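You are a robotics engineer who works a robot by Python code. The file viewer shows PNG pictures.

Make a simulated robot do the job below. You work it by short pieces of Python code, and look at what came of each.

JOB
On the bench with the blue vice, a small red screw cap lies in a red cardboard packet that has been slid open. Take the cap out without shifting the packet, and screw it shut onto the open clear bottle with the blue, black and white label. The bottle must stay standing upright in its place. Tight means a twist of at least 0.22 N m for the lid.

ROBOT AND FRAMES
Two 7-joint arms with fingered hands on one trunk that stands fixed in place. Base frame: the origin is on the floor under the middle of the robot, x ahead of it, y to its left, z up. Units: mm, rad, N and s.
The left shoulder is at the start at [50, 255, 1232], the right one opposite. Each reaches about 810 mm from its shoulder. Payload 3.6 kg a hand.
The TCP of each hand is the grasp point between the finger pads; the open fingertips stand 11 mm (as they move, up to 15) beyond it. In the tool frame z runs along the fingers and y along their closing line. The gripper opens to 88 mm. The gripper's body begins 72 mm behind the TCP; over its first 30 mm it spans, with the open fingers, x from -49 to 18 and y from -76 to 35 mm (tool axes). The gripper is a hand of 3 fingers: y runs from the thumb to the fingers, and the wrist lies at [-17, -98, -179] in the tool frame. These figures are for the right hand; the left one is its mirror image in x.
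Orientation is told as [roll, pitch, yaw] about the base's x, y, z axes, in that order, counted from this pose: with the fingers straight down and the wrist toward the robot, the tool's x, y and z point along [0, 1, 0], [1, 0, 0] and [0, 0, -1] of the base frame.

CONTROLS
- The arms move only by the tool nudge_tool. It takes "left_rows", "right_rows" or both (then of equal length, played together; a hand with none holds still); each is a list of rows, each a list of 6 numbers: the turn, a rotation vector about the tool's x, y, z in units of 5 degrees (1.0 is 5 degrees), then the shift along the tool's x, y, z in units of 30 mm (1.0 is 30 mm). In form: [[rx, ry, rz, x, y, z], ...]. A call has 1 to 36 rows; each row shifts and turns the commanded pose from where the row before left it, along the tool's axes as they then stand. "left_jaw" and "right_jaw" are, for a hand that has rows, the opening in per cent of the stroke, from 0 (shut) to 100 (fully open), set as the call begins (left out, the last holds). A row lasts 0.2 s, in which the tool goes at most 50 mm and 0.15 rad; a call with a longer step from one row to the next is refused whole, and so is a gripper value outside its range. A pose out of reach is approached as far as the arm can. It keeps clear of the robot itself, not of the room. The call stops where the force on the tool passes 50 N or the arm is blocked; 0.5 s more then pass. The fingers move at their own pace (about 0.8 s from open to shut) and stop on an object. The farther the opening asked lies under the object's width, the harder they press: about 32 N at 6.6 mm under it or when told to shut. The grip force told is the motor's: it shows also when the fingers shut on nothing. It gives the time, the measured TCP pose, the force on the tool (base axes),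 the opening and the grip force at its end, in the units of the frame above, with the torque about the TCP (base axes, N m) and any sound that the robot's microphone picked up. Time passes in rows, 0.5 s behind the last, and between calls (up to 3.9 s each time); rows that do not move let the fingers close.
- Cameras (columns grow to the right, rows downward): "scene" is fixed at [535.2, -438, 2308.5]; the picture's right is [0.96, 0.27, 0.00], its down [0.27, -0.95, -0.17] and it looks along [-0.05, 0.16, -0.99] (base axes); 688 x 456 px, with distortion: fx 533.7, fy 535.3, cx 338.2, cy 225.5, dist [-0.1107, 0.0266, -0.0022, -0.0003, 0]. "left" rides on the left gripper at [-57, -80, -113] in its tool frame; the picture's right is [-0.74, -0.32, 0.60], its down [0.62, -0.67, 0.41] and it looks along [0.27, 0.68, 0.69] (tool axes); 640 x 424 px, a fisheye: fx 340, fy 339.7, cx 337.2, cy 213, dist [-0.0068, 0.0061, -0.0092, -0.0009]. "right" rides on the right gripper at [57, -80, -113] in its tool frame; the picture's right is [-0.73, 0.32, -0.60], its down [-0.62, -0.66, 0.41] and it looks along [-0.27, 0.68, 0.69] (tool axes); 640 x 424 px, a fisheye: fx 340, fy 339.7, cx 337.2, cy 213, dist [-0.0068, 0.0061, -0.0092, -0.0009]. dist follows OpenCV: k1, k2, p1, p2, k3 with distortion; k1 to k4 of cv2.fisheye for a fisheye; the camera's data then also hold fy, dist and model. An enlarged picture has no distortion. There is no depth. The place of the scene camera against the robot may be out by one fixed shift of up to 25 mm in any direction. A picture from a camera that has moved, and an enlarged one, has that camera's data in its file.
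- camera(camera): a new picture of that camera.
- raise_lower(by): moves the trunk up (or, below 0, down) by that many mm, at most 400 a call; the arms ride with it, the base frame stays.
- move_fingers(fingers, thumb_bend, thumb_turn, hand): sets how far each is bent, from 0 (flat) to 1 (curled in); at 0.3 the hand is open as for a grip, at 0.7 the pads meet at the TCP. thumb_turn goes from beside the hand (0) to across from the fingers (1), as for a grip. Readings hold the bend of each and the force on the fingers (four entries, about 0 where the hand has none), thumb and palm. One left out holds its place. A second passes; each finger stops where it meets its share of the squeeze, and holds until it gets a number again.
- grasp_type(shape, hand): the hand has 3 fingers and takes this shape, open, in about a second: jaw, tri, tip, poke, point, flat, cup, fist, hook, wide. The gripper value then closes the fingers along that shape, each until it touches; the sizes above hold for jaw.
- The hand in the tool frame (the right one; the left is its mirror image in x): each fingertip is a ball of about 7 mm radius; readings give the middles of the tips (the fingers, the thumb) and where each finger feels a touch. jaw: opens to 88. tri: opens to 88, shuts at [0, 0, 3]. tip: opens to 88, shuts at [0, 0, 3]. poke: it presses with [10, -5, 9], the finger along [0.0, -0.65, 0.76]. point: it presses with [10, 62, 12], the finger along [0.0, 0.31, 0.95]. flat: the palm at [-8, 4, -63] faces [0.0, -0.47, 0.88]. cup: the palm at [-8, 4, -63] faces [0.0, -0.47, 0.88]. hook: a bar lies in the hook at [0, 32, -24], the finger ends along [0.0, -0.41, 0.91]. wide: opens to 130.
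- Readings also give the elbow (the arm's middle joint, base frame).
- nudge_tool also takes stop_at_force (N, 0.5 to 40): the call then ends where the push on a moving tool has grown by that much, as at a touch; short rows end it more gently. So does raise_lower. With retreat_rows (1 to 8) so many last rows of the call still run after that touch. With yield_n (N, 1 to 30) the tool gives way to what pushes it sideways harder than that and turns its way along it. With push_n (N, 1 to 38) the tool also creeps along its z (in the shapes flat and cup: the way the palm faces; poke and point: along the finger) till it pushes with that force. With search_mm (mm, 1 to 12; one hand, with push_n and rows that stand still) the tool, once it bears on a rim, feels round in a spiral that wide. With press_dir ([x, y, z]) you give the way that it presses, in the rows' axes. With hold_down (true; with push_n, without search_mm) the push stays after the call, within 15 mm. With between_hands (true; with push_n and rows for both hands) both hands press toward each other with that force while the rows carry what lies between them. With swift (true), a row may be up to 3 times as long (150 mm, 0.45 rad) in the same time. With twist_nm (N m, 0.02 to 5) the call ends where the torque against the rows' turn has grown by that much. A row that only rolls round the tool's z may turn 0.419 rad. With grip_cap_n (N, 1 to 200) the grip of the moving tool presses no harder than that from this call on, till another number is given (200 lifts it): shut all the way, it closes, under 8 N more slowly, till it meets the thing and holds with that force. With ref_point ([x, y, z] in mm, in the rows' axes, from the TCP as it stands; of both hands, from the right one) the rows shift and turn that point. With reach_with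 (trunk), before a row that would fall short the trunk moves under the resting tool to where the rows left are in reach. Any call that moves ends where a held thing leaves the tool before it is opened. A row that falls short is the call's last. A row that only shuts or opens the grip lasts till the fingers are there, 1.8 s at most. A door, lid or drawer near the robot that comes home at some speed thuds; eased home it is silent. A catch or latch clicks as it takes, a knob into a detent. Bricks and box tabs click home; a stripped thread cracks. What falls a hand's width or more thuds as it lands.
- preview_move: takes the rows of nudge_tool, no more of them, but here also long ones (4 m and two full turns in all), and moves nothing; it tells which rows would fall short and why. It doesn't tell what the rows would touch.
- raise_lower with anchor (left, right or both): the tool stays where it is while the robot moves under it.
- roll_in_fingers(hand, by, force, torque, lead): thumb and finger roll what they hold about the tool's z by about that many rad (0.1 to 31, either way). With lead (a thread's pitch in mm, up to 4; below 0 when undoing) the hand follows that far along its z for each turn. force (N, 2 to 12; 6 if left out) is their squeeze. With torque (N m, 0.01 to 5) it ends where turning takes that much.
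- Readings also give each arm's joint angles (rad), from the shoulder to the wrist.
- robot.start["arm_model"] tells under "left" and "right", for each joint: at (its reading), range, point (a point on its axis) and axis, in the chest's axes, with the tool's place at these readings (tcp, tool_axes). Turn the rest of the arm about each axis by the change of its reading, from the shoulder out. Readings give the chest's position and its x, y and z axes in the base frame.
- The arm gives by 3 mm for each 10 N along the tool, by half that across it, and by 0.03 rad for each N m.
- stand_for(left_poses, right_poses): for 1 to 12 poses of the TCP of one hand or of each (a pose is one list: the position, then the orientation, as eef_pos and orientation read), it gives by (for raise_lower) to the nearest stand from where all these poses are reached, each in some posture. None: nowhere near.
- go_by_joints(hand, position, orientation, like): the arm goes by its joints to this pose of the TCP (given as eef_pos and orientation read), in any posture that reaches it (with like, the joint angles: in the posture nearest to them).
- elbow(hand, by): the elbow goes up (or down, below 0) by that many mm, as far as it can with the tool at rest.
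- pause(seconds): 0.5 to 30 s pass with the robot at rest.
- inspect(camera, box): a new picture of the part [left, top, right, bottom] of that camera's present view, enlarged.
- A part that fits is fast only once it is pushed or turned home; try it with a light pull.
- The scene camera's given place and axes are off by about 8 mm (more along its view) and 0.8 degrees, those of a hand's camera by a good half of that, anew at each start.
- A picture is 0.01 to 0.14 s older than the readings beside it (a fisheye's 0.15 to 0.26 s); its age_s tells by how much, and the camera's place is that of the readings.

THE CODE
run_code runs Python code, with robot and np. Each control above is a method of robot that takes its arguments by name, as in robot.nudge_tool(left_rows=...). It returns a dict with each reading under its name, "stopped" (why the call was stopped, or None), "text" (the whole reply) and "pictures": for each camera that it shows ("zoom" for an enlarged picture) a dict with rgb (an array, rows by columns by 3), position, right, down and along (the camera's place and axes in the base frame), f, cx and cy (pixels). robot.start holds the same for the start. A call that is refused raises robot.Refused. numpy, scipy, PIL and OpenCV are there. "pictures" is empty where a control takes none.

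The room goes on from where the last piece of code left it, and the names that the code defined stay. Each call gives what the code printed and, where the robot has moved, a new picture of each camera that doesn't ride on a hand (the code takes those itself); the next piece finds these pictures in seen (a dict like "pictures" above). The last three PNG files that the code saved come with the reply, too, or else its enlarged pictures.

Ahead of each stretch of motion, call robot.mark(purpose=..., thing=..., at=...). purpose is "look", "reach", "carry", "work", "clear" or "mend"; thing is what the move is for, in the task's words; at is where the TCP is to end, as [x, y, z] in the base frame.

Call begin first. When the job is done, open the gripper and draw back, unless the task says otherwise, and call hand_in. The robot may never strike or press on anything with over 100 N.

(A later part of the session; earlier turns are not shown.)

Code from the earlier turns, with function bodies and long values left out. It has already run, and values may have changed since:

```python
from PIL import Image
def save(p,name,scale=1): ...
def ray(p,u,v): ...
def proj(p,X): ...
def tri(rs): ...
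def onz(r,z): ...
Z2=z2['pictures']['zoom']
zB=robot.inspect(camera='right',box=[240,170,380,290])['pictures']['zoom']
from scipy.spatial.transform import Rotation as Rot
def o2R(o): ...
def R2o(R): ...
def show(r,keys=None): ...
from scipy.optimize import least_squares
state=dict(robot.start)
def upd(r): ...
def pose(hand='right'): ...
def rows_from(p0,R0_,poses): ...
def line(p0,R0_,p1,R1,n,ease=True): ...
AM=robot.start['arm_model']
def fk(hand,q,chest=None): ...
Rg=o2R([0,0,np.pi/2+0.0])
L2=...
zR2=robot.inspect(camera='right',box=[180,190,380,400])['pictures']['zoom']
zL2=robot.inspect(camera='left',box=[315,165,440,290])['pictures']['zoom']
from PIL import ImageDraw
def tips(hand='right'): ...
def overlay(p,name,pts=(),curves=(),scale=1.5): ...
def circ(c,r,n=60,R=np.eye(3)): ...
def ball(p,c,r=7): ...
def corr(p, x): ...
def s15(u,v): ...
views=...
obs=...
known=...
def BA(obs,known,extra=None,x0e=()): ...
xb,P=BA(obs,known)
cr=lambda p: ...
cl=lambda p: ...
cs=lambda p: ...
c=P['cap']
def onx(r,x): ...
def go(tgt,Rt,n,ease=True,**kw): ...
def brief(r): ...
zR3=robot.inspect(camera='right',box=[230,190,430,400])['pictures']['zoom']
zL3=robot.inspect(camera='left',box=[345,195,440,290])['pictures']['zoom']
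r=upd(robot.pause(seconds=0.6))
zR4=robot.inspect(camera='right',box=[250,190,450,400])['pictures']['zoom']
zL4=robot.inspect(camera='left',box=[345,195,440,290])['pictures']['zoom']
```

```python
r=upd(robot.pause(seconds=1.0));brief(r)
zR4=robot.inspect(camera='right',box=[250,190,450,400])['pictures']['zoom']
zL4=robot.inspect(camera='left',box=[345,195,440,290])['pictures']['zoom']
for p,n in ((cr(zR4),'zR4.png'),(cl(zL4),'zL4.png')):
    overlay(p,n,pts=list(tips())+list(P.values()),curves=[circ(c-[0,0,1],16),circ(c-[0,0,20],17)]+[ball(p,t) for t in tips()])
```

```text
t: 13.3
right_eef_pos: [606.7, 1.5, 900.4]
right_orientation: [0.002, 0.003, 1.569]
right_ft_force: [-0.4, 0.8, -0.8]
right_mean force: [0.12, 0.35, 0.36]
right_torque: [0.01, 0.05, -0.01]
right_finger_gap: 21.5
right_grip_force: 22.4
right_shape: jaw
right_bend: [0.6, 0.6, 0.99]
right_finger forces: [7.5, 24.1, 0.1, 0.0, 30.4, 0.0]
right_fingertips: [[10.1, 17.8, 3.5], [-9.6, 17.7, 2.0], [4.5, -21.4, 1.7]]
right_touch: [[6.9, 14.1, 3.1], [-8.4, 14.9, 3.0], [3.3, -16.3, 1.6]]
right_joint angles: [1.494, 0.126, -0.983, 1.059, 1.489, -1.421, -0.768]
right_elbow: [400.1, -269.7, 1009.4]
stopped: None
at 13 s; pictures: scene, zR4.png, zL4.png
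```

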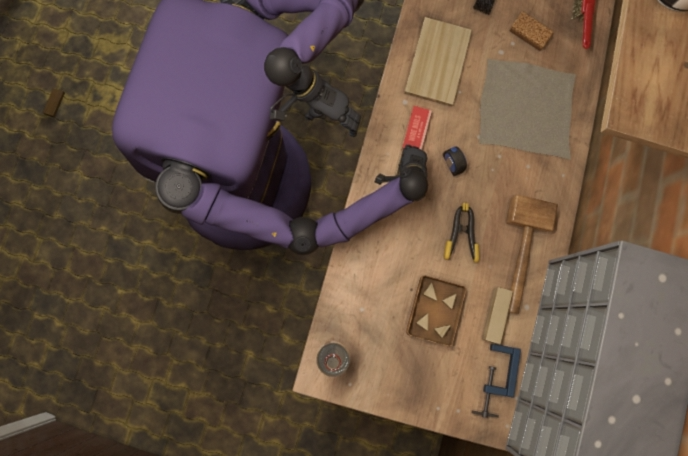

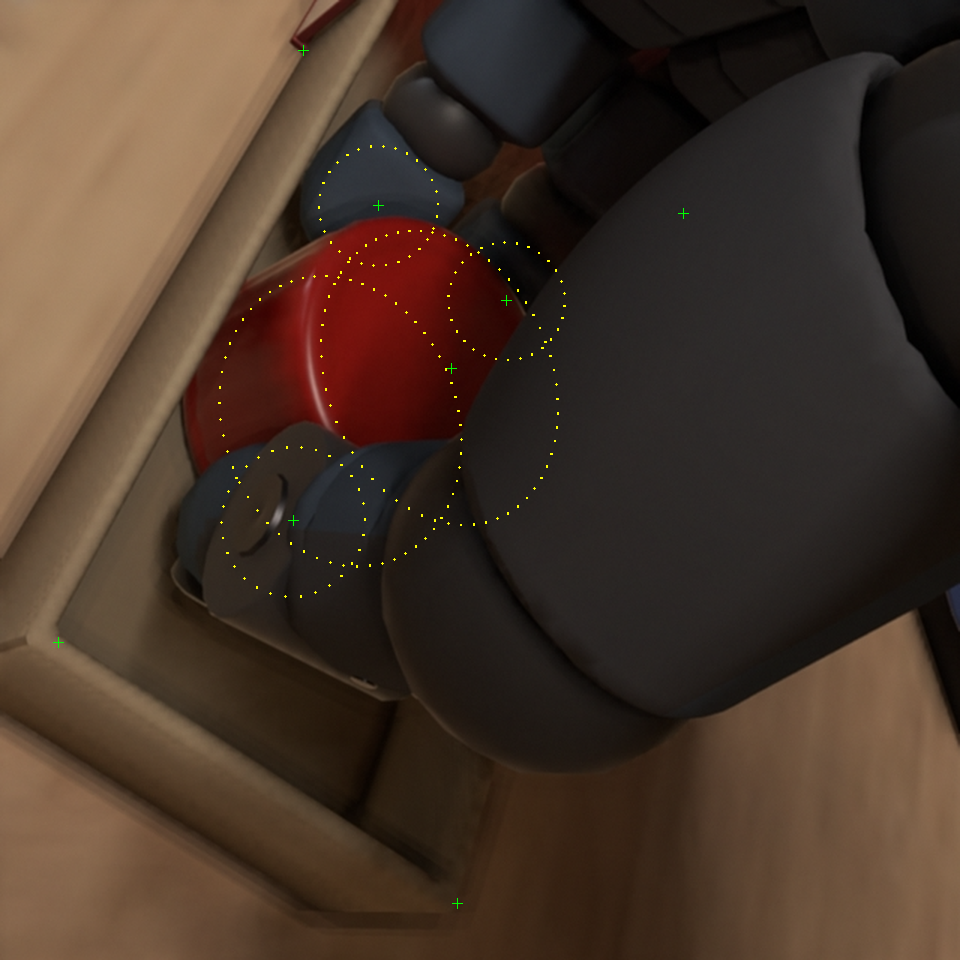

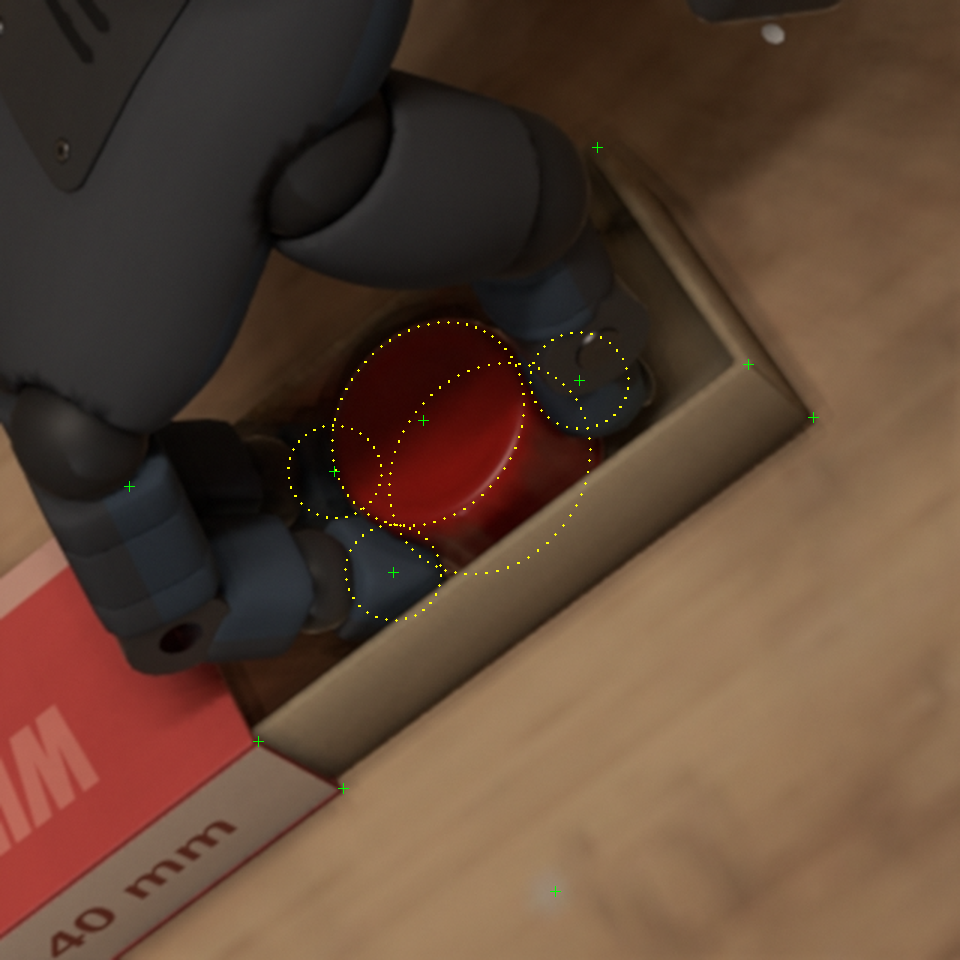

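```python
robot.mark(purpose='carry',thing='red screw cap',at=[550,-535,1110])
r=upd(robot.nudge_tool(right_rows=[[0,0,0,0,0,-d/30] for d in (4,8,12,18,18,10)]));brief(r)
zR5=robot.inspect(camera='right',box=[270,200,420,350])['pictures']['zoom']
uv=proj(L2,pose()[0]-[0,0,5])[0];print(uv)
zL5=robot.inspect(camera='left',box=[int(uv[0]-40),int(uv[1]-40),int(uv[0]+40),int(uv[1]+40)])['pictures']['zoom']
pR,RR=pose()
for p,n in ((cr(zR5),'zR5.png'),(cl(zL5),'zL5.png')):
    overlay(p,n,pts=list(tips()),curves=[circ(pR+[0,0,4],16),circ(pR-[0,0,17],17)])
```

```text
t: 15.0
right_eef_pos: [607.5, 1.4, 972.5]
right_orientation: [0.002, 0.003, 1.569]
right_ft_force: [-0.1, -0.3, 0.4]
right_torque: [0.01, -0.01, 0.01]
right_finger_gap: 21.0
right_grip_force: 30.2
right_shape: jaw
right_bend: [0.6, 0.6, 1.0]
right_finger forces: [2.0, 26.8, 0.0, 0.0, 28.7, 0.0]
right_fingertips: [[10.1, 17.8, 3.5], [-9.6, 17.7, 2.0], [1.8, -22.5, 2.6]]
right_touch: [[5.5, 13.3, 2.9], [-9.1, 14.6, 2.5], [-0.1, -18.4, 1.6]]
right_joint angles: [1.616, 0.099, -0.93, 1.021, 1.524, -1.524, -0.719]
right_elbow: [407.0, -263.4, 1047.3]
right joints allow a turn about the tool's z of: [2.618, -0.349]
stopped: None
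[367.071 221.22 ]
at 15 s; pictures: scene, zR5.png, zL5.png
```

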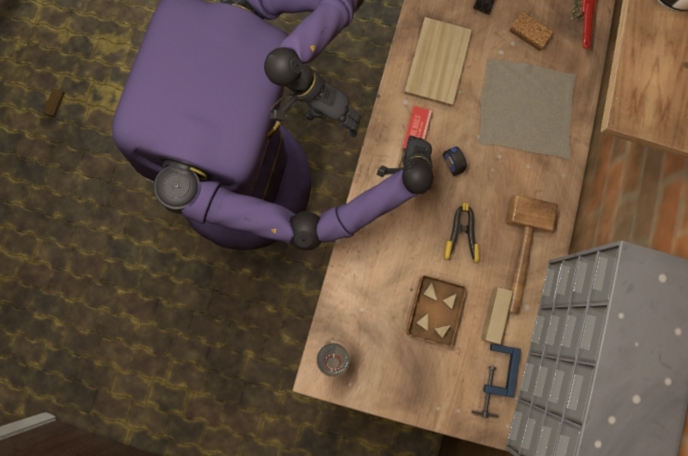

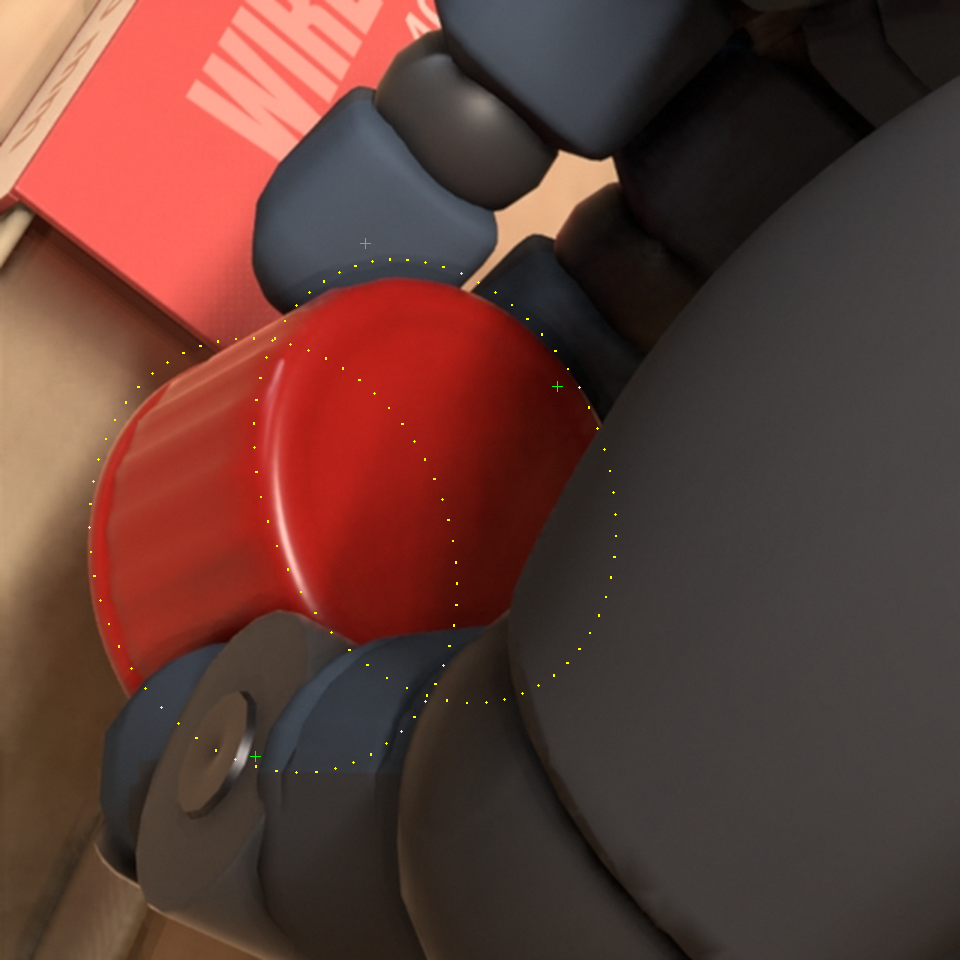

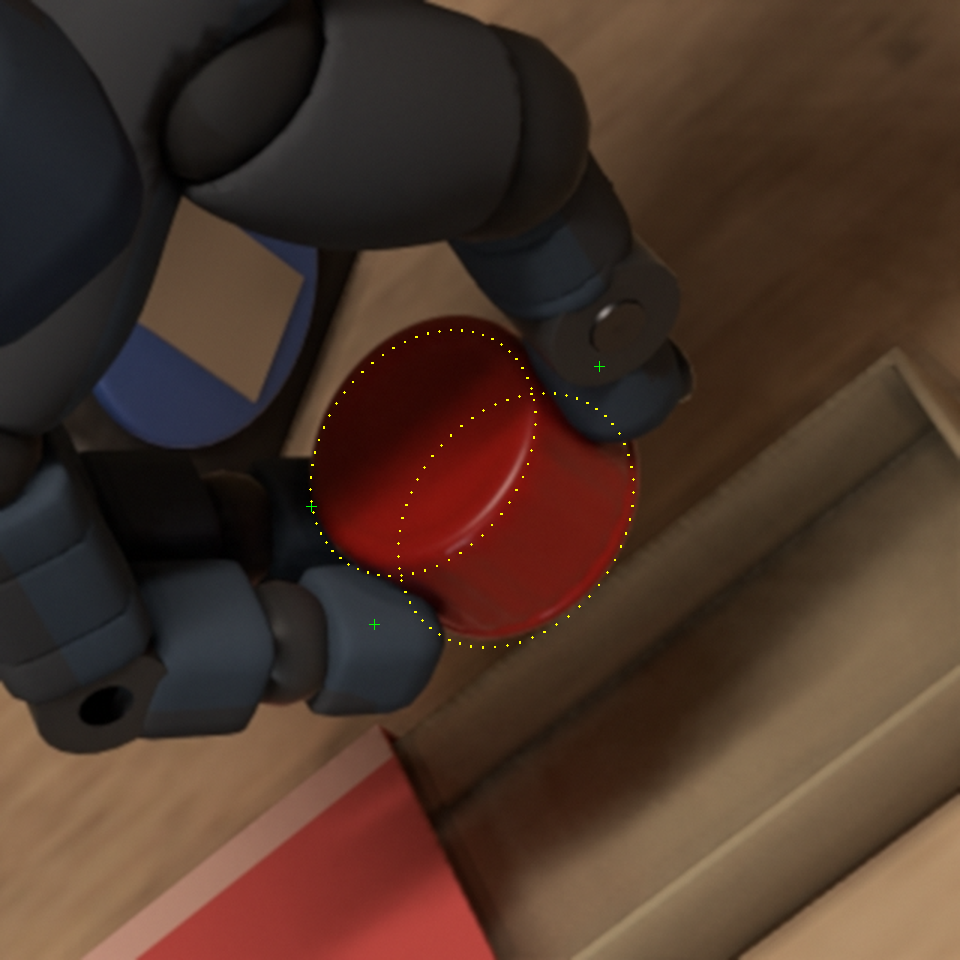

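```python
from scipy.spatial import ConvexHull
from scipy.ndimage import map_coordinates,gaussian_filter
def capcloud(cb,R,sh):
    rb,rs,h,f=sh
    prof=[(rb,0),(rb,1.0),(rs,h-f)]+[(rs-f+f*np.cos(a),h-f+f*np.sin(a)) for a in np.linspace(0.3,np.pi/2,5)]
    return np.concatenate([circ(np.array(cb)+R@[0,0,z],r,90,R) for r,z in prof])
def hull_sd(p,cloud,pts):
    H=ConvexHull(proj(p,cloud));return (np.asarray(pts)@H.equations[:,:2].T+H.equations[:,2]).max(1)
def refine(p,pts,cen,rng=7):
    im=np.asarray(p['rgb']).astype(float)+3
    red=gaussian_filter((im[...,0]-im[...,1])/(im[...,0]+im[...,1]),0.8)
    out=[]
    for q in pts:
        q=np.array(s15(*q));n=q-np.array(s15(*cen));n/=np.linalg.norm(n)
        t=np.linspace(-rng,rng,57);v=map_coordinates(red,[q[1]+t*n[1],q[0]+t*n[0]],order=1)
        g=-np.gradient(v);out.append(q+t[np.argmax(g)]*n)
    return np.array(out)
E={
'zR2':(zR2,'r',[(520,325),(560,331),(600,356),(628,400),(637,450),(630,495),(490,329),(450,347),(410,372),(378,402),(360,445),(358,490),(372,535),(400,570),(440,591),(480,594),(505,589)],(500,460)),
'zL2':(zL2,'l',[(560,469),(520,478),(490,505),(472,550),(475,595),(497,625),(540,650),(570,664),(595,474),(630,497),(660,520),(675,550),(678,575)],(575,565)),
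'zR3':(zR3,'r',[(430,260),(480,270),(525,305),(560,355),(574,410),(390,267),(340,293),(280,328),(245,370),(230,430),(238,490),(265,535),(295,562)],(400,420)),
'zL3':(zL3,'l',[(440,317),(390,328),(350,360),(326,420),(328,475),(355,513),(400,545),(445,574),(480,322),(565,380),(588,420),(590,460)],(455,445)),
}
E5={
'zR5':(zR5,'r',[(400,278),(450,284),(500,308),(550,348),(590,405),(350,284),(270,323),(220,353),(170,382),(130,420),(100,470),(89,540),(95,600),(110,650),(127,690)],(350,520)),
'zL5':(zL5,'l',[(460,315),(410,322),(360,355),(325,410),(311,475),(320,530),(350,562),(500,326),(636,465),(636,510),(615,562),(575,605),(530,630),(480,637)],(475,480))}
def getE(E): return {k:((cr(p) if c_=='r' else cl(p)),refine(p,pts,cen)) for k,(p,c_,pts,cen) in E.items()}
e=getE(E);e5=getE(E5)
def res0(x):
    cloud=capcloud(x[:3],np.eye(3),x[3:7]);out=[]
    for i,(k,(p,pts)) in enumerate(e.items()):
        sh=x[7+2*i:9+2*i];d=np.linalg.norm(p['position']-x[:3]);k_=p['f']/d
        out.append(hull_sd(p,cloud,pts+sh*k_)/k_/0.15);out.append(sh/0.8)
    return np.concatenate(out)
s=least_squares(res0,np.r_[609,2,882,17,16.5,22,2,np.zeros(8)],loss='soft_l1');print(s.x,s.cost,len(s.fun));shape=s.x[3:7]
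pR,RR=pose()
def res5(x):
    R=Rot.from_rotvec([x[3],x[4],0]).as_matrix();cloud=capcloud(x[:3],R,shape);out=[]
    for i,(k,(p,pts)) in enumerate(e5.items()):
        sh=x[5+2*i:7+2*i];d=np.linalg.norm(p['position']-x[:3]);k_=p['f']/d
        out.append(hull_sd(p,cloud,pts+sh*k_)/k_/0.15);out.append(sh/(0.3 if i==0 else 1.0))
    return np.concatenate(out)
s5=least_squares(res5,np.r_[pR-[0,0,17],0,0,np.zeros(4)],loss='soft_l1',x_scale='jac');print(s5.x,s5.cost,len(s5.fun),np.sqrt(np.diag(np.linalg.inv(s5.jac.T@s5.jac))))
Rc=Rot.from_rotvec([s5.x[3],s5.x[4],0]).as_matrix()
cap_b_tool=RR.T@(s5.x[:3]-pR);cap_ax_tool=RR.T@(-Rc[:,2]);print('cap bottom centre in tool',cap_b_tool,'axis',cap_ax_tool)
for k,(p,pts) in e5.items():
    im=Image.fromarray(np.asarray(p['rgb']).astype(np.uint8)).resize((960,960),Image.LANCZOS);d=ImageDraw.Draw(im)
    uv=proj(p,capcloud(s5.x[:3],Rc,shape));H=ConvexHull(uv);poly=(uv[H.vertices]+0.5)*1.5-0.5
    d.polygon([tuple(a) for a in poly],outline=(255,255,0))
    for u,v in (pts+0.5)*1.5-0.5: d.ellipse([u-3,v-3,u+3,v+3],outline=(0,255,0))
    im.save(k+'.png')
```

```text
[607.811   1.566 886.425  17.134  16.291  21.676   1.689  -0.128  -1.651
   0.049  -0.01    0.115   0.439   0.129  -0.118] 45.0825621818987 63
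[607.574  -2.354 958.988  -0.031  -0.008  -0.012  -0.095   0.54   -1.968] 6.077287662782665 33 [0.379 0.532 0.606 0.018 0.016 0.295 0.316 0.285 0.437]
cap bottom centre in tool [-0.108 -3.713 13.523] axis [-0.01  -0.028  1.   ]
at 15 s; pictures: zR5.png, zL5.png
```

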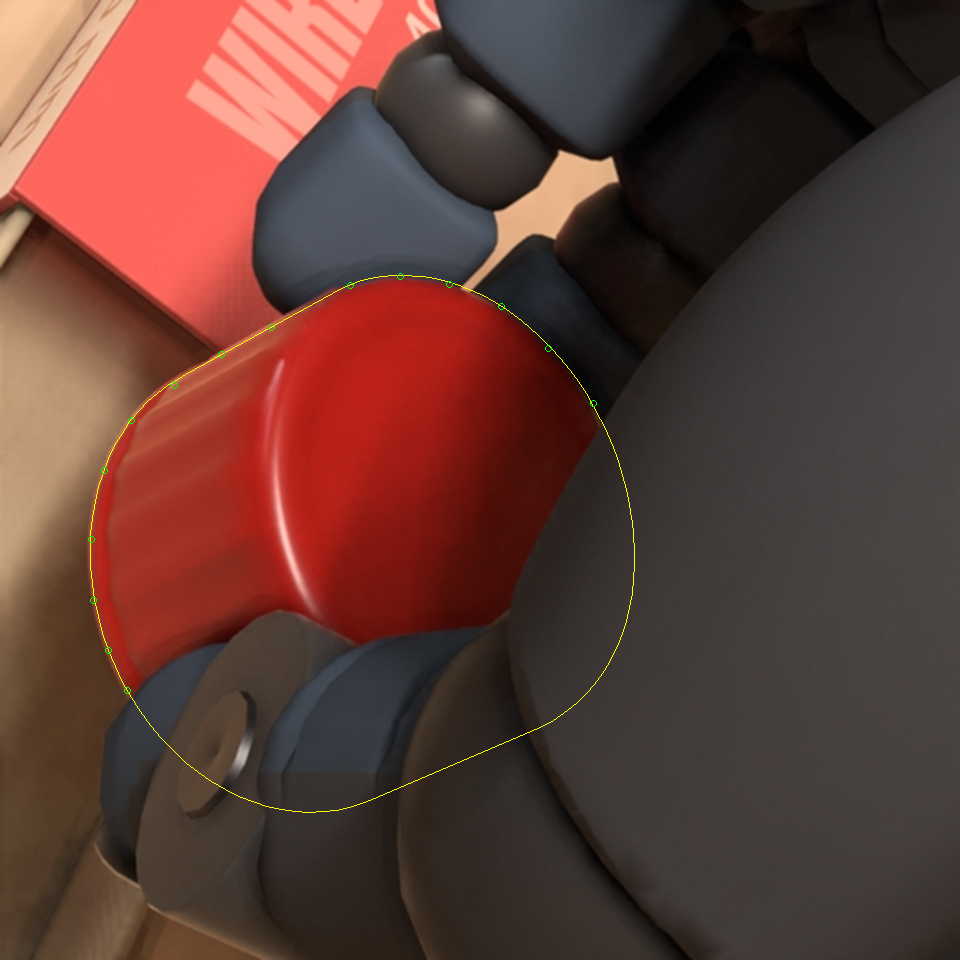

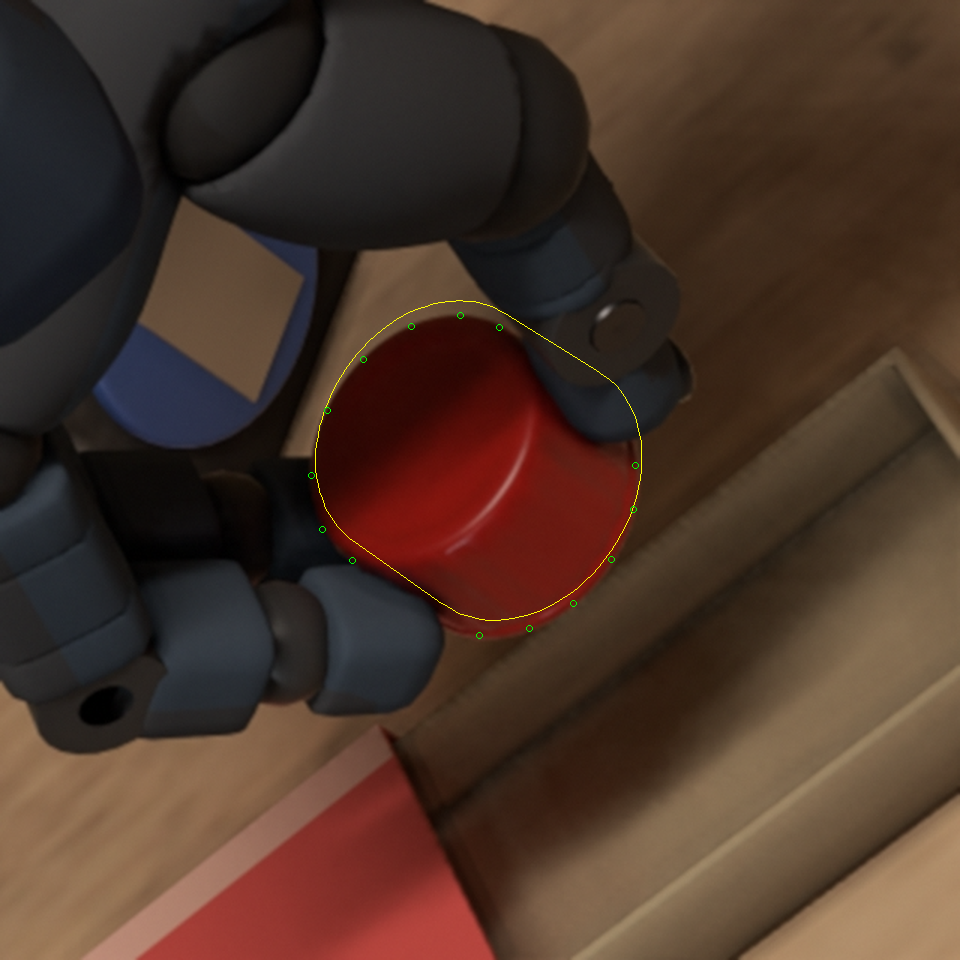

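```python
Zb=robot.inspect(camera='scene',box=[313,338,355,380])['pictures']['zoom'];save(Zb,'Zb.png',1.5)
for z in (1080,1090,1100,1110):
    X=onz(ray(cs(Z2),332,238),z);d=np.linalg.norm(X-cs(Z2)['position']);print(z,X,'ring r',44.5*d/Z2['f'])
    uv=proj(cr(zB),circ(X,44.5*d/Z2['f']));print('  ',uv[np.argmax(uv[:,1])],uv[np.argmax(uv@[0.7,0.7])])
p0,Rr0=pose()
for y0 in (0.7,0.9,1.0):
    ps=line(p0,Rr0,[551,-533,1130],o2R([0,0,y0]),10)+[([551,-533,1125],o2R([0,0,y0-0.15*i])) for i in range(1,27)]
    print(y0,robot.preview_move(right_rows=rows_from(p0,Rr0,ps))['text'][:600])
lo=np.array(AM['right']['range'])[:,0];hi=np.array(AM['right']['range'])[:,1]
def chest(h):
    a=0.0794-h/150*0.122;return np.array([33-h/150*46.5,-1,1233+h]),Rot.from_rotvec([0,a,0]).as_matrix().T
print(chest(-150),np.array(state['chest axes']).T)
```

```text
1080 [ 556.54 -533.62 1080.  ] ring r 18.300097098854728
   [472.838 273.201] [492.345 266.463]
1090 [ 556.387 -532.8   1090.   ] ring r 18.14852526754496
   [490.137 258.773] [509.534 252.193]
1100 [ 556.234 -531.98  1100.   ] ring r 17.996953436235202
   [507.976 243.896] [527.257 237.48 ]
1110 [ 556.081 -531.16  1110.   ] ring r 17.845381604925436
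   [526.381 228.546] [545.538 222.303]
0.7 right hand would fall short: row 30, 31, 32, 33, 34, 35, 36 (row 30: joint 3, 6 at its end (1 is at the shoulder); short by 1.0 mm and 0.07 rad; no clear posture reaches the last pose from here; with reach_with the robot looks for a place from which the rows are in reach)
right fingertips at the last pose, as now bent (base frame): [[532.0, -542.0, 1119.0], [533.0, -522.0, 1119.0], [574.0, -535.0, 1120.0]]
0.9 right hand would fall short: row 32, 33, 34, 35, 36 (row 32: joint 3, 6 at its end (1 is at the shoulder); short by 3.0 mm and 0.157 rad; no clear posture reaches the last pose from here; it does with the tool turned by [-0.314, -0.419, 0.0] rad about the base axes; with reach_with the robot looks for a place from which the rows are in reach)
right fingertips at the last pose, as now bent (base frame): [[534.0, -546.0, 1119.0], [531.0, -526.0, 1119.0], [574.0, -531.0, 1120.0]]
1.0 right hand would fall short: row 32, 33, 34, 35, 36 (row 32: joint 3, 6 at its end (1 is at the shoulder); short by 2.0 mm and 0.052 rad; no clear posture reaches the last pose from here; it does with the tool turned by [-0.262, -0.454, 0.0] rad about the base axes; with reach_with the robot looks for a place from which the rows are in reach)
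right fingertips at the last pose, as now bent (base frame): [[536.0, -547.0, 1119.0], [531.0, -528.0, 1119.0], [573.0, -529.0, 1120.0]]
(array([  79.5,   -1. , 1083. ]), array([[ 0.98,  0.  , -0.2 ],
       [ 0.  ,  1.  ,  0.  ],
       [ 0.2 ,  0.  ,  0.98]])) [[ 0.979  0.     0.203]
 [ 0.     1.    -0.   ]
 [-0.203  0.     0.979]]
at 15 s; pictures: scene, Zb.png
```

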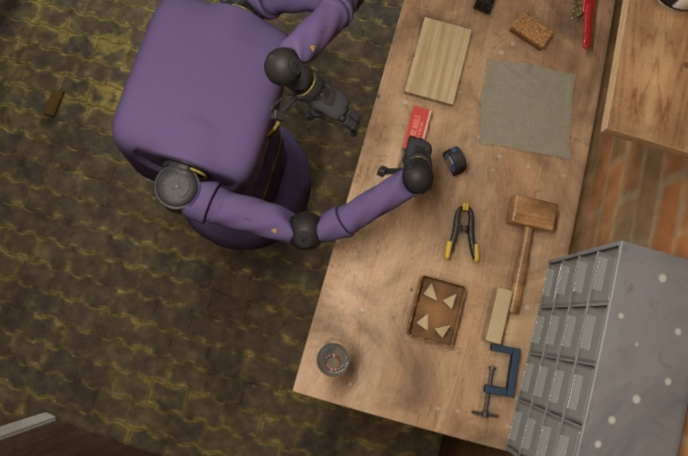

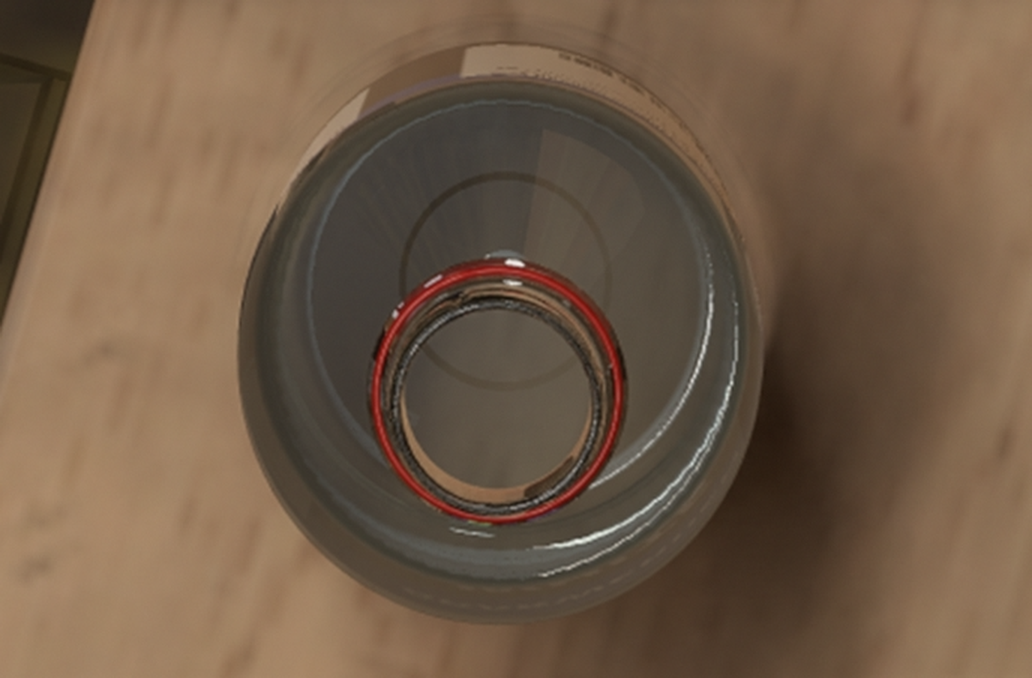

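```python
p0,Rr0=pose();y0=state['right_orientation'][2]
B=np.array([p0,[600,-90,1130],[562,-430,1215],[556,-532,1165]])
n=22;ps=[]
for i in range(1,n+1):
    t=i/n;t=0.4*t+0.6*(0.5-0.5*np.cos(np.pi*t))
    q=(1-t)**3*B[0]+3*(1-t)**2*t*B[1]+3*(1-t)*t*t*B[2]+t**3*B[3]
    ps.append((q,o2R([0.002*(1-t),0.003*(1-t),y0+(0.85-y0)*min(1,t*1.25)])))
rows=rows_from(p0,Rr0,ps)
print(np.array([q for q,_ in ps]).round(0).tolist(),max(np.linalg.norm(r_[3:])*30 for r_ in rows))
pv=robot.preview_move(right_rows=rows);print(pv['text'])
if 'every row is in reach' in pv['text']:
    robot.mark(purpose='carry',thing='red screw cap',at=[556,-532,1120])
    r=upd(robot.nudge_tool(right_rows=rows));brief(r)
    R6=robot.camera(camera='right')['pictures']['right'];save(R6,'R6.png',1.5)
    zR6=robot.inspect(camera='right',box=[190,220,370,400])['pictures']['zoom']
    overlay(cr(zR6),'zR6.png',curves=[circ([556.3,-532.4,1095],18),circ([556.3,-532.4,1115],14)])
```

```text
[[607.0, -5.0, 982.0], [606.0, -14.0, 995.0], [605.0, -26.0, 1010.0], [604.0, -42.0, 1026.0], [602.0, -62.0, 1044.0], [599.0, -86.0, 1063.0], [596.0, -115.0, 1081.0], [593.0, -147.0, 1100.0], [589.0, -183.0, 1117.0], [585.0, -222.0, 1133.0], [581.0, -261.0, 1147.0], [577.0, -301.0, 1158.0], [573.0, -340.0, 1167.0], [570.0, -376.0, 1174.0], [566.0, -410.0, 1177.0], [564.0, -439.0, 1179.0], [561.0, -465.0, 1179.0], [559.0, -486.0, 1177.0], [558.0, -503.0, 1175.0], [557.0, -516.0, 1171.0], [556.0, -525.0, 1168.0], [556.0, -532.0, 1165.0]] 42.23854908893484
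every row is in reach
right fingertips at the last pose, as now bent (base frame): [[560.0, -512.0, 1159.0], [575.0, -526.0, 1159.0], [540.0, -549.0, 1160.0]]
t: 20.1
right_eef_pos: [554.9, -535.3, 1160.6]
right_orientation: [-0.003, -0.003, 0.852]
right_ft_force: [0.5, -0.2, -0.1]
right_torque: [0.01, 0.02, -0.04]
right_finger_gap: 21.0
right_grip_force: 32.4
right_shape: jaw
right_bend: [0.6, 0.6, 1.0]
right_finger forces: [0.0, 30.2, 0.0, 0.0, 30.2, 0.0]
right_fingertips: [[10.1, 17.8, 3.5], [-9.6, 17.7, 2.0], [1.5, -22.0, 1.6]]
right_touch: [-, [-8.9, 15.0, 3.3], [0.5, -18.9, 3.0]]
right_joint angles: [2.3, 0.717, -1.033, 0.173, 1.424, -1.948, -1.203]
right_elbow: [307.8, -439.0, 1220.5]
right joints allow a turn about the tool's z of: [0.0, 0.0]
stopped: None
at 20 s; pictures: scene, R6.png, zR6.png
```

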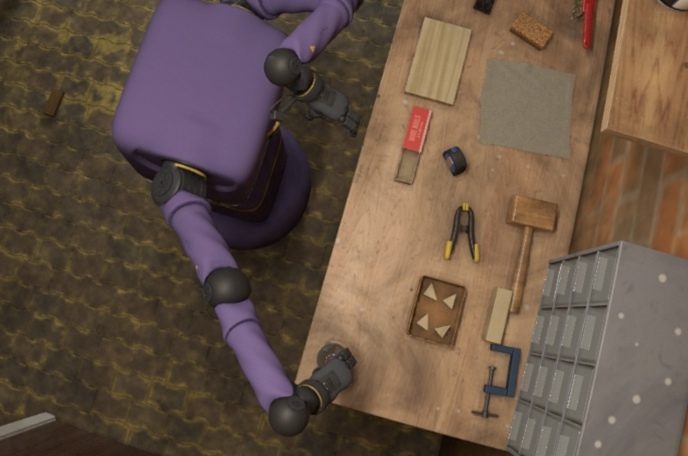

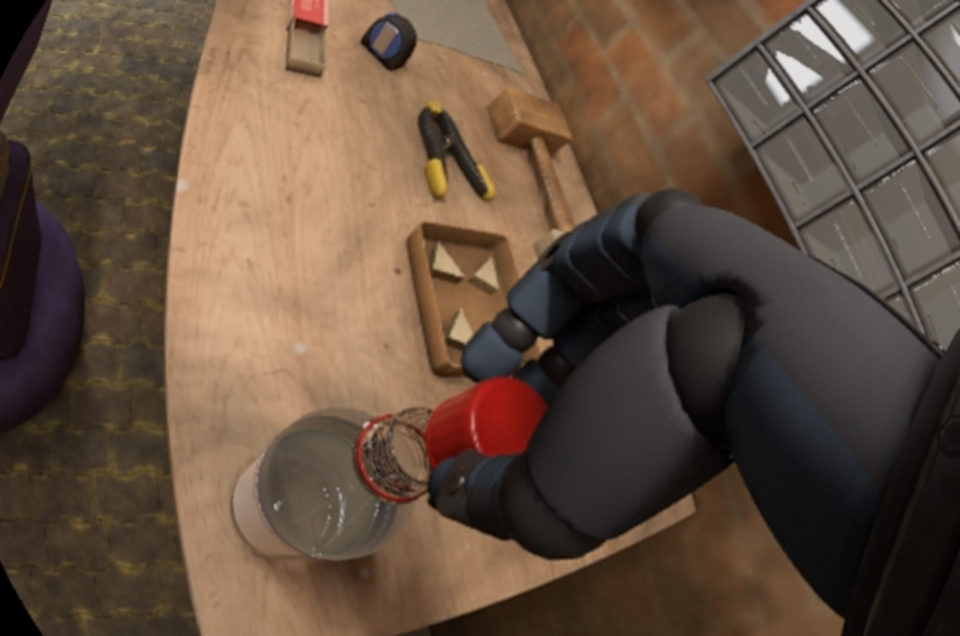

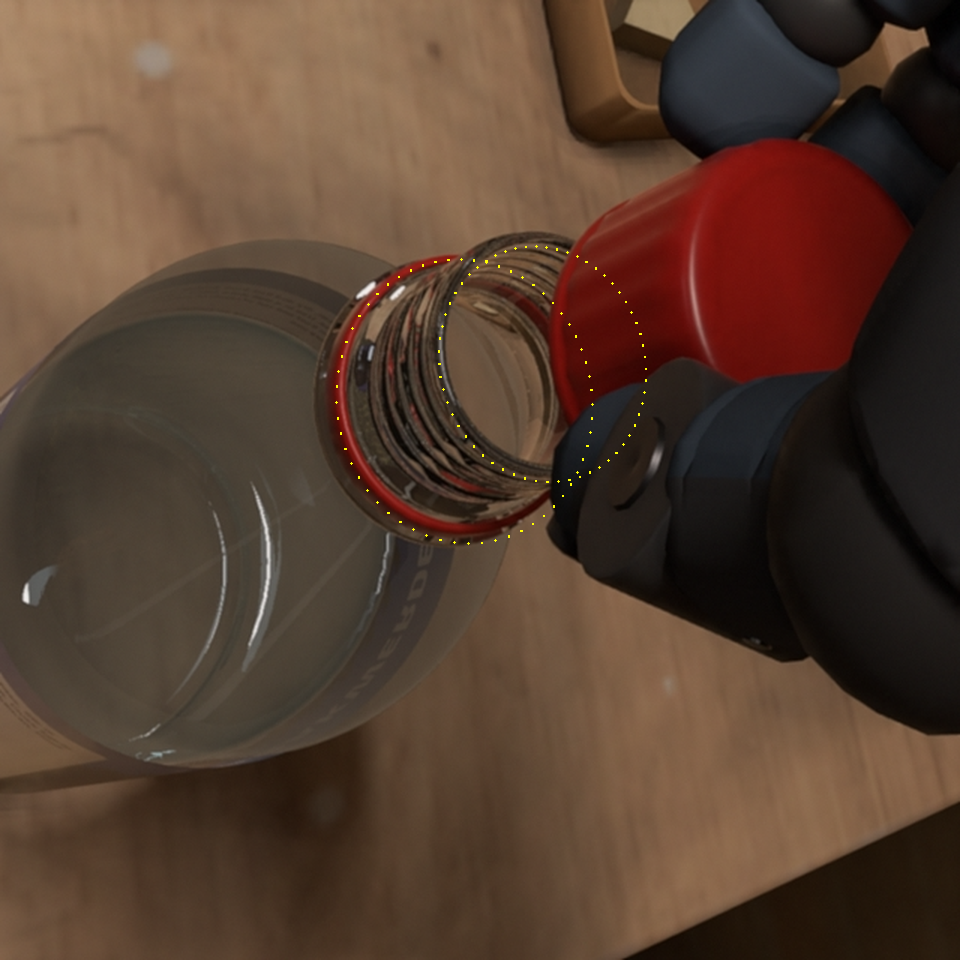

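```python
zN=robot.inspect(camera='right',box=[228,255,318,345])['pictures']['zoom']
zC=robot.inspect(camera='right',box=[270,200,420,350])['pictures']['zoom']
def grid(p,name,step=50):
    im=Image.fromarray(np.asarray(p['rgb']).astype(np.uint8));im=im.resize((int(im.width*1.5),int(im.height*1.5)),Image.LANCZOS);d=ImageDraw.Draw(im)
    for x in range(0,im.width,step):
        for y in range(0,im.height,step): d.point([(x,y),(x+1,y),(x,y+1),(x-1,y),(x,y-1)],fill=(0,255,0))
    for x in range(0,im.width,100): d.text((x+2,2),str(x),fill=(255,255,0));d.text((2,x+2),str(x),fill=(255,255,0))
    im.save(name)
grid(zN,'zN.png');grid(zC,'zC.png')
```

```text
at 20 s; pictures: zN.png, zC.png
```

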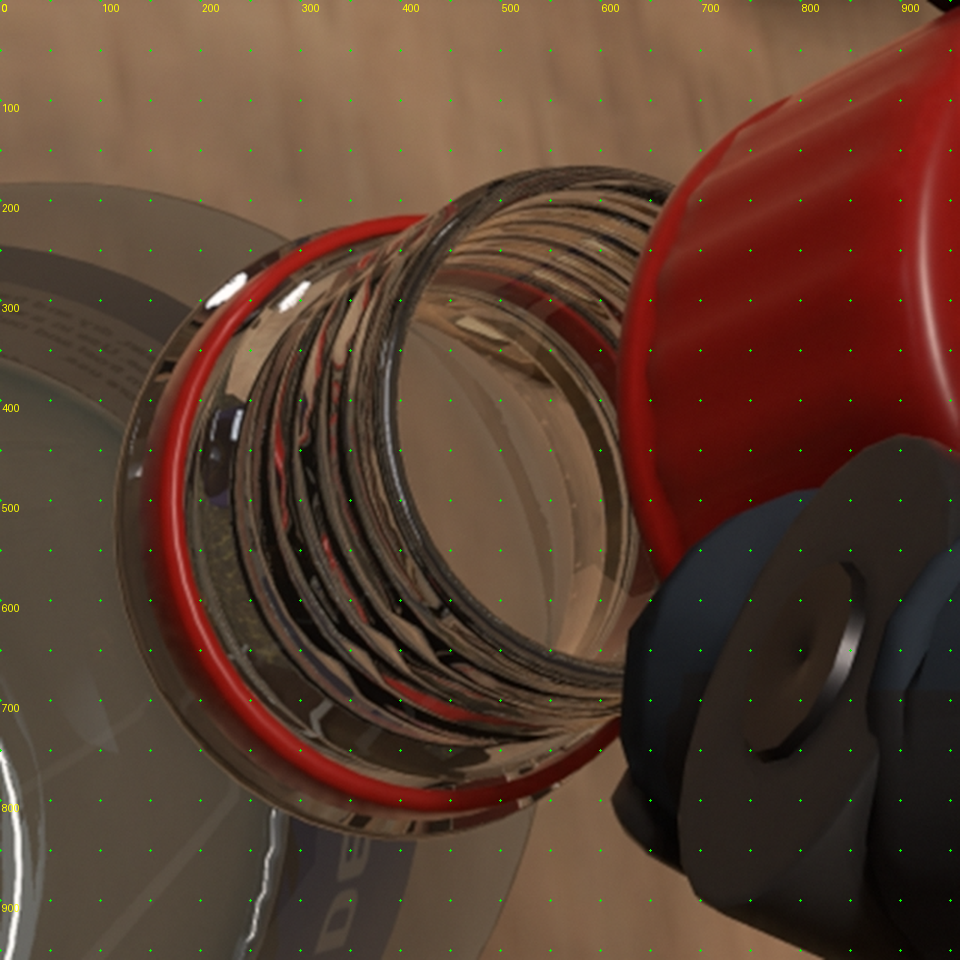

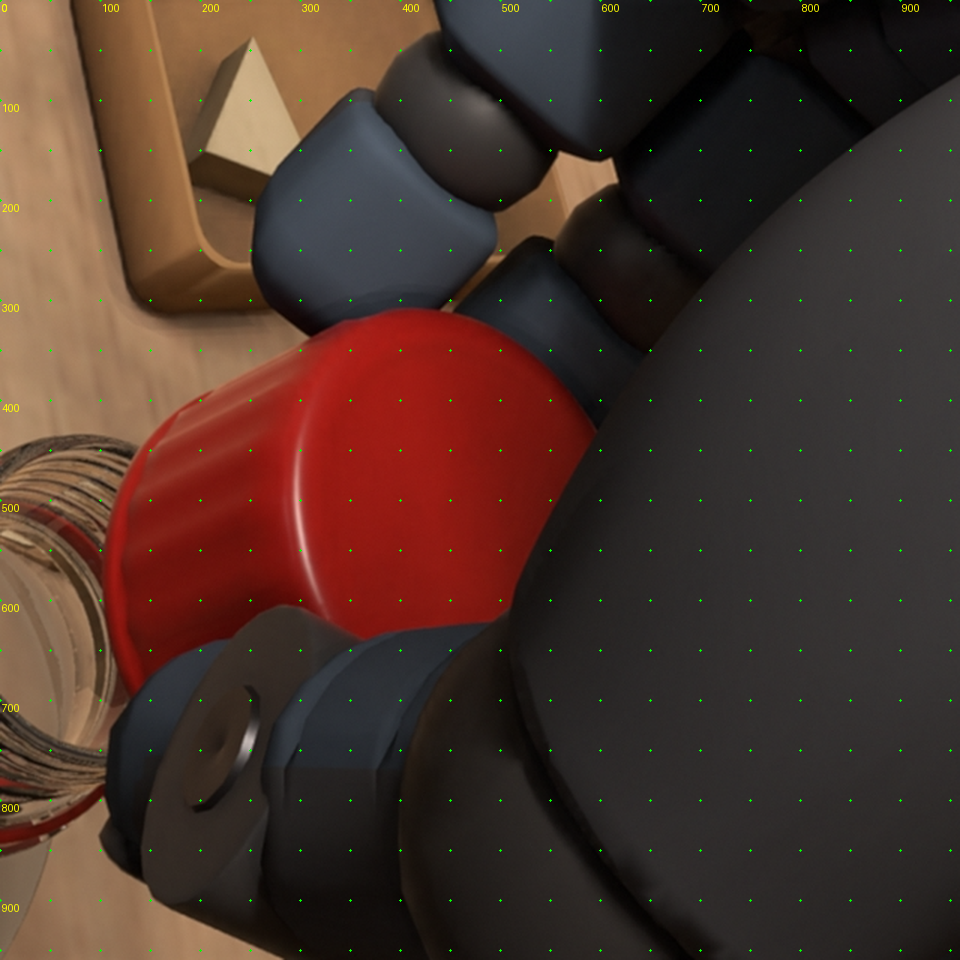

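```python
ringN=[(400,215),(350,222),(300,243),(250,283),(200,345),(170,420),(160,490),(165,570),(190,650),(240,725),(300,778),(370,805),(440,812),(500,803),(560,775),(610,735)]
rN=refine(zN,ringN,(420,510),4)
a=np.linspace(0,2*np.pi,24,endpoint=False)
rS=refine(Zb,[(499+128*np.cos(t),391+131*np.sin(t)) for t in a],(499,391),6)
topI=[s15(*q) for q in [(398,400),(408,335),(405,490),(440,570),(490,625),(560,660),(615,668)]]
topO=[s15(*q) for q in [(580,166),(660,180),(500,180),(450,205),(620,168),(540,169)]]
views.update({'R6':(R6,'r'),'zN':(zN,'r'),'Zb':(Zb,'s'),'zR3':(zR3,'r'),'zL3':(zL3,'l'),'zR6':(zR6,'r')})
obs['spot3']['R6']=s15(183,186);obs['spot4']['zR6']=s15(153,60)
obs['spot5']={'Z2':(428,363),'zR6':s15(327,805)}
obs['spot6']={'zB':(49,35),'zR6':s15(432,49)}
obs['spot5'].pop('zR6');obs.pop('spot5');obs.pop('spot6')
ringB=[(490,249),(505,249),(520,243),(531,232)]
def extra(cv,x):
    cx,cy,zr,rr,zt,ri,ro=x;out=[]
    ring=np.r_[circ([cx,cy,zr-1],rr,120),circ([cx,cy,zr+1],rr,120)]
    out.append(hull_sd(cv['zN'],ring,rN)/3);out.append(hull_sd(cv['Zb'],ring,rS)/4);out.append(hull_sd(cv['zB'],ring,ringB)/2.5)
    out.append(hull_sd(cv['zN'],circ([cx,cy,zt],ri,120),topI)/3);out.append(hull_sd(cv['zN'],circ([cx,cy,zt],ro,120),topO)/3)
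    out.append([(ro-ri-1.5)/0.7])
    return np.concatenate(out)
xb2,P2=BA(obs,known,extra,[556,-531,1095,17.7,1114,13,14.5])
neck=xb2[-7:]
cr2=lambda p:corr(p,xb2[12:18])
overlay(cr2(zN),'zN.png',curves=[circ(neck[[0,1,2]],neck[3]),circ(neck[[0,1,4]],neck[5]),circ(neck[[0,1,4]],neck[6])])
def fitcap(p,pts,cen,x0=None,name='zC.png',shp=None):
    shp=shape if shp is None else shp
    q=cr2(p);pts=refine(p,pts,cen,5);pR,RR=pose()
    def res(x):
        R=RR@Rot.from_rotvec([x[3],x[4],0]).as_matrix()@np.diag([1,-1,-1.]);cloud=capcloud(pR+RR@x[:3],R,shp);k_=q['f']/140
        return np.r_[hull_sd(q,cloud,pts)/k_/0.15,(x[2]-15)/1.5,x[3:5]/0.1]
    s=least_squares(res,[-3,-2,15,0,0],loss='soft_l1',x_scale='jac');x=s.x
    print('cap rim centre in tool',x[:3],'tilt',x[3:],'cost',s.cost,'sd',np.sqrt(np.diag(np.linalg.inv(s.jac.T@s.jac))),'base',pR+RR@x[:3])
    R=RR@Rot.from_rotvec([x[3],x[4],0]).as_matrix()@np.diag([1,-1,-1.])
    im=Image.fromarray(np.asarray(p['rgb']).astype(np.uint8)).resize((960,960),Image.LANCZOS);d=ImageDraw.Draw(im)
    uv=proj(q,capcloud(pR+RR@x[:3],R,shp));H=ConvexHull(uv);poly=(uv[H.vertices]+0.5)*1.5-0.5
    d.polygon([tuple(a) for a in poly],outline=(255,255,0))
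    for u,v in (pts+0.5)*1.5-0.5: d.ellipse([u-3,v-3,u+3,v+3],outline=(0,255,0))
    im.save(name);return x
xc=fitcap(zC,[(415,308),(460,314),(510,338),(560,380),(592,424),(370,314),(290,350),(240,376),(190,405),(150,441),(118,495),(105,560),(108,620),(120,665),(132,692)],(360,540))
```

```text
cost 23.101644389870813 194
s [ 0.073  2.383 22.878 -0.     0.003 -0.003] 
l [ 0.708 -0.665  7.606 -0.002  0.004 -0.001] 
r [ 1.244  0.967  1.812  0.004 -0.002 -0.005] [0.67  0.853 1.469 0.003 0.002 0.002]
A [586.706 -41.213 899.691] [1.114 1.039 2.486]
A0 [586.197 -41.765 879.   ] [1.158 1.024 2.773]
B [633.58  -41.016 898.304] [1.549 1.102 2.603]
S1 [584.453 172.288 902.614] [1.13  2.273 2.382]
S2 [635.331 173.757 902.782] [1.691 2.595 3.11 ]
S3 [584.257  48.155 902.335] [0.955 1.437 2.041]
S30 [584.089  48.054 877.994] [1.003 1.448 2.266]
S4 [636.115  48.731 901.499] [1.418 1.83  2.612]
spot [550.734  27.151 877.094] [0.865 1.3   2.269]
spot2 [558.096 186.709 877.504] [1.184 2.632 2.669]
cap [609.359   1.804 904.796] [1.293 1.244 2.399]
corner [ 479.377 -645.957  884.134] [2.587 2.577 6.312]
spot3 [ 482.355 -240.633  878.227] [1.709 1.353 2.751]
spot4 [ 594.017 -399.719  878.619] [1.429 1.251 2.649]
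extra [ 554.391 -531.91  1098.452   17.233 1118.345   12.895   14.677] [1.189 0.576 1.732 0.152 1.662 0.242 0.227]
cap rim centre in tool [-2.743 -1.383 15.54 ] tilt [-0.007 -0.012] cost 1.6987861343094364 sd [0.39  0.768 0.665 0.042 0.029] base [ 556.12  -538.143 1145.065]
at 20 s; pictures: zN.png, zC.png
```

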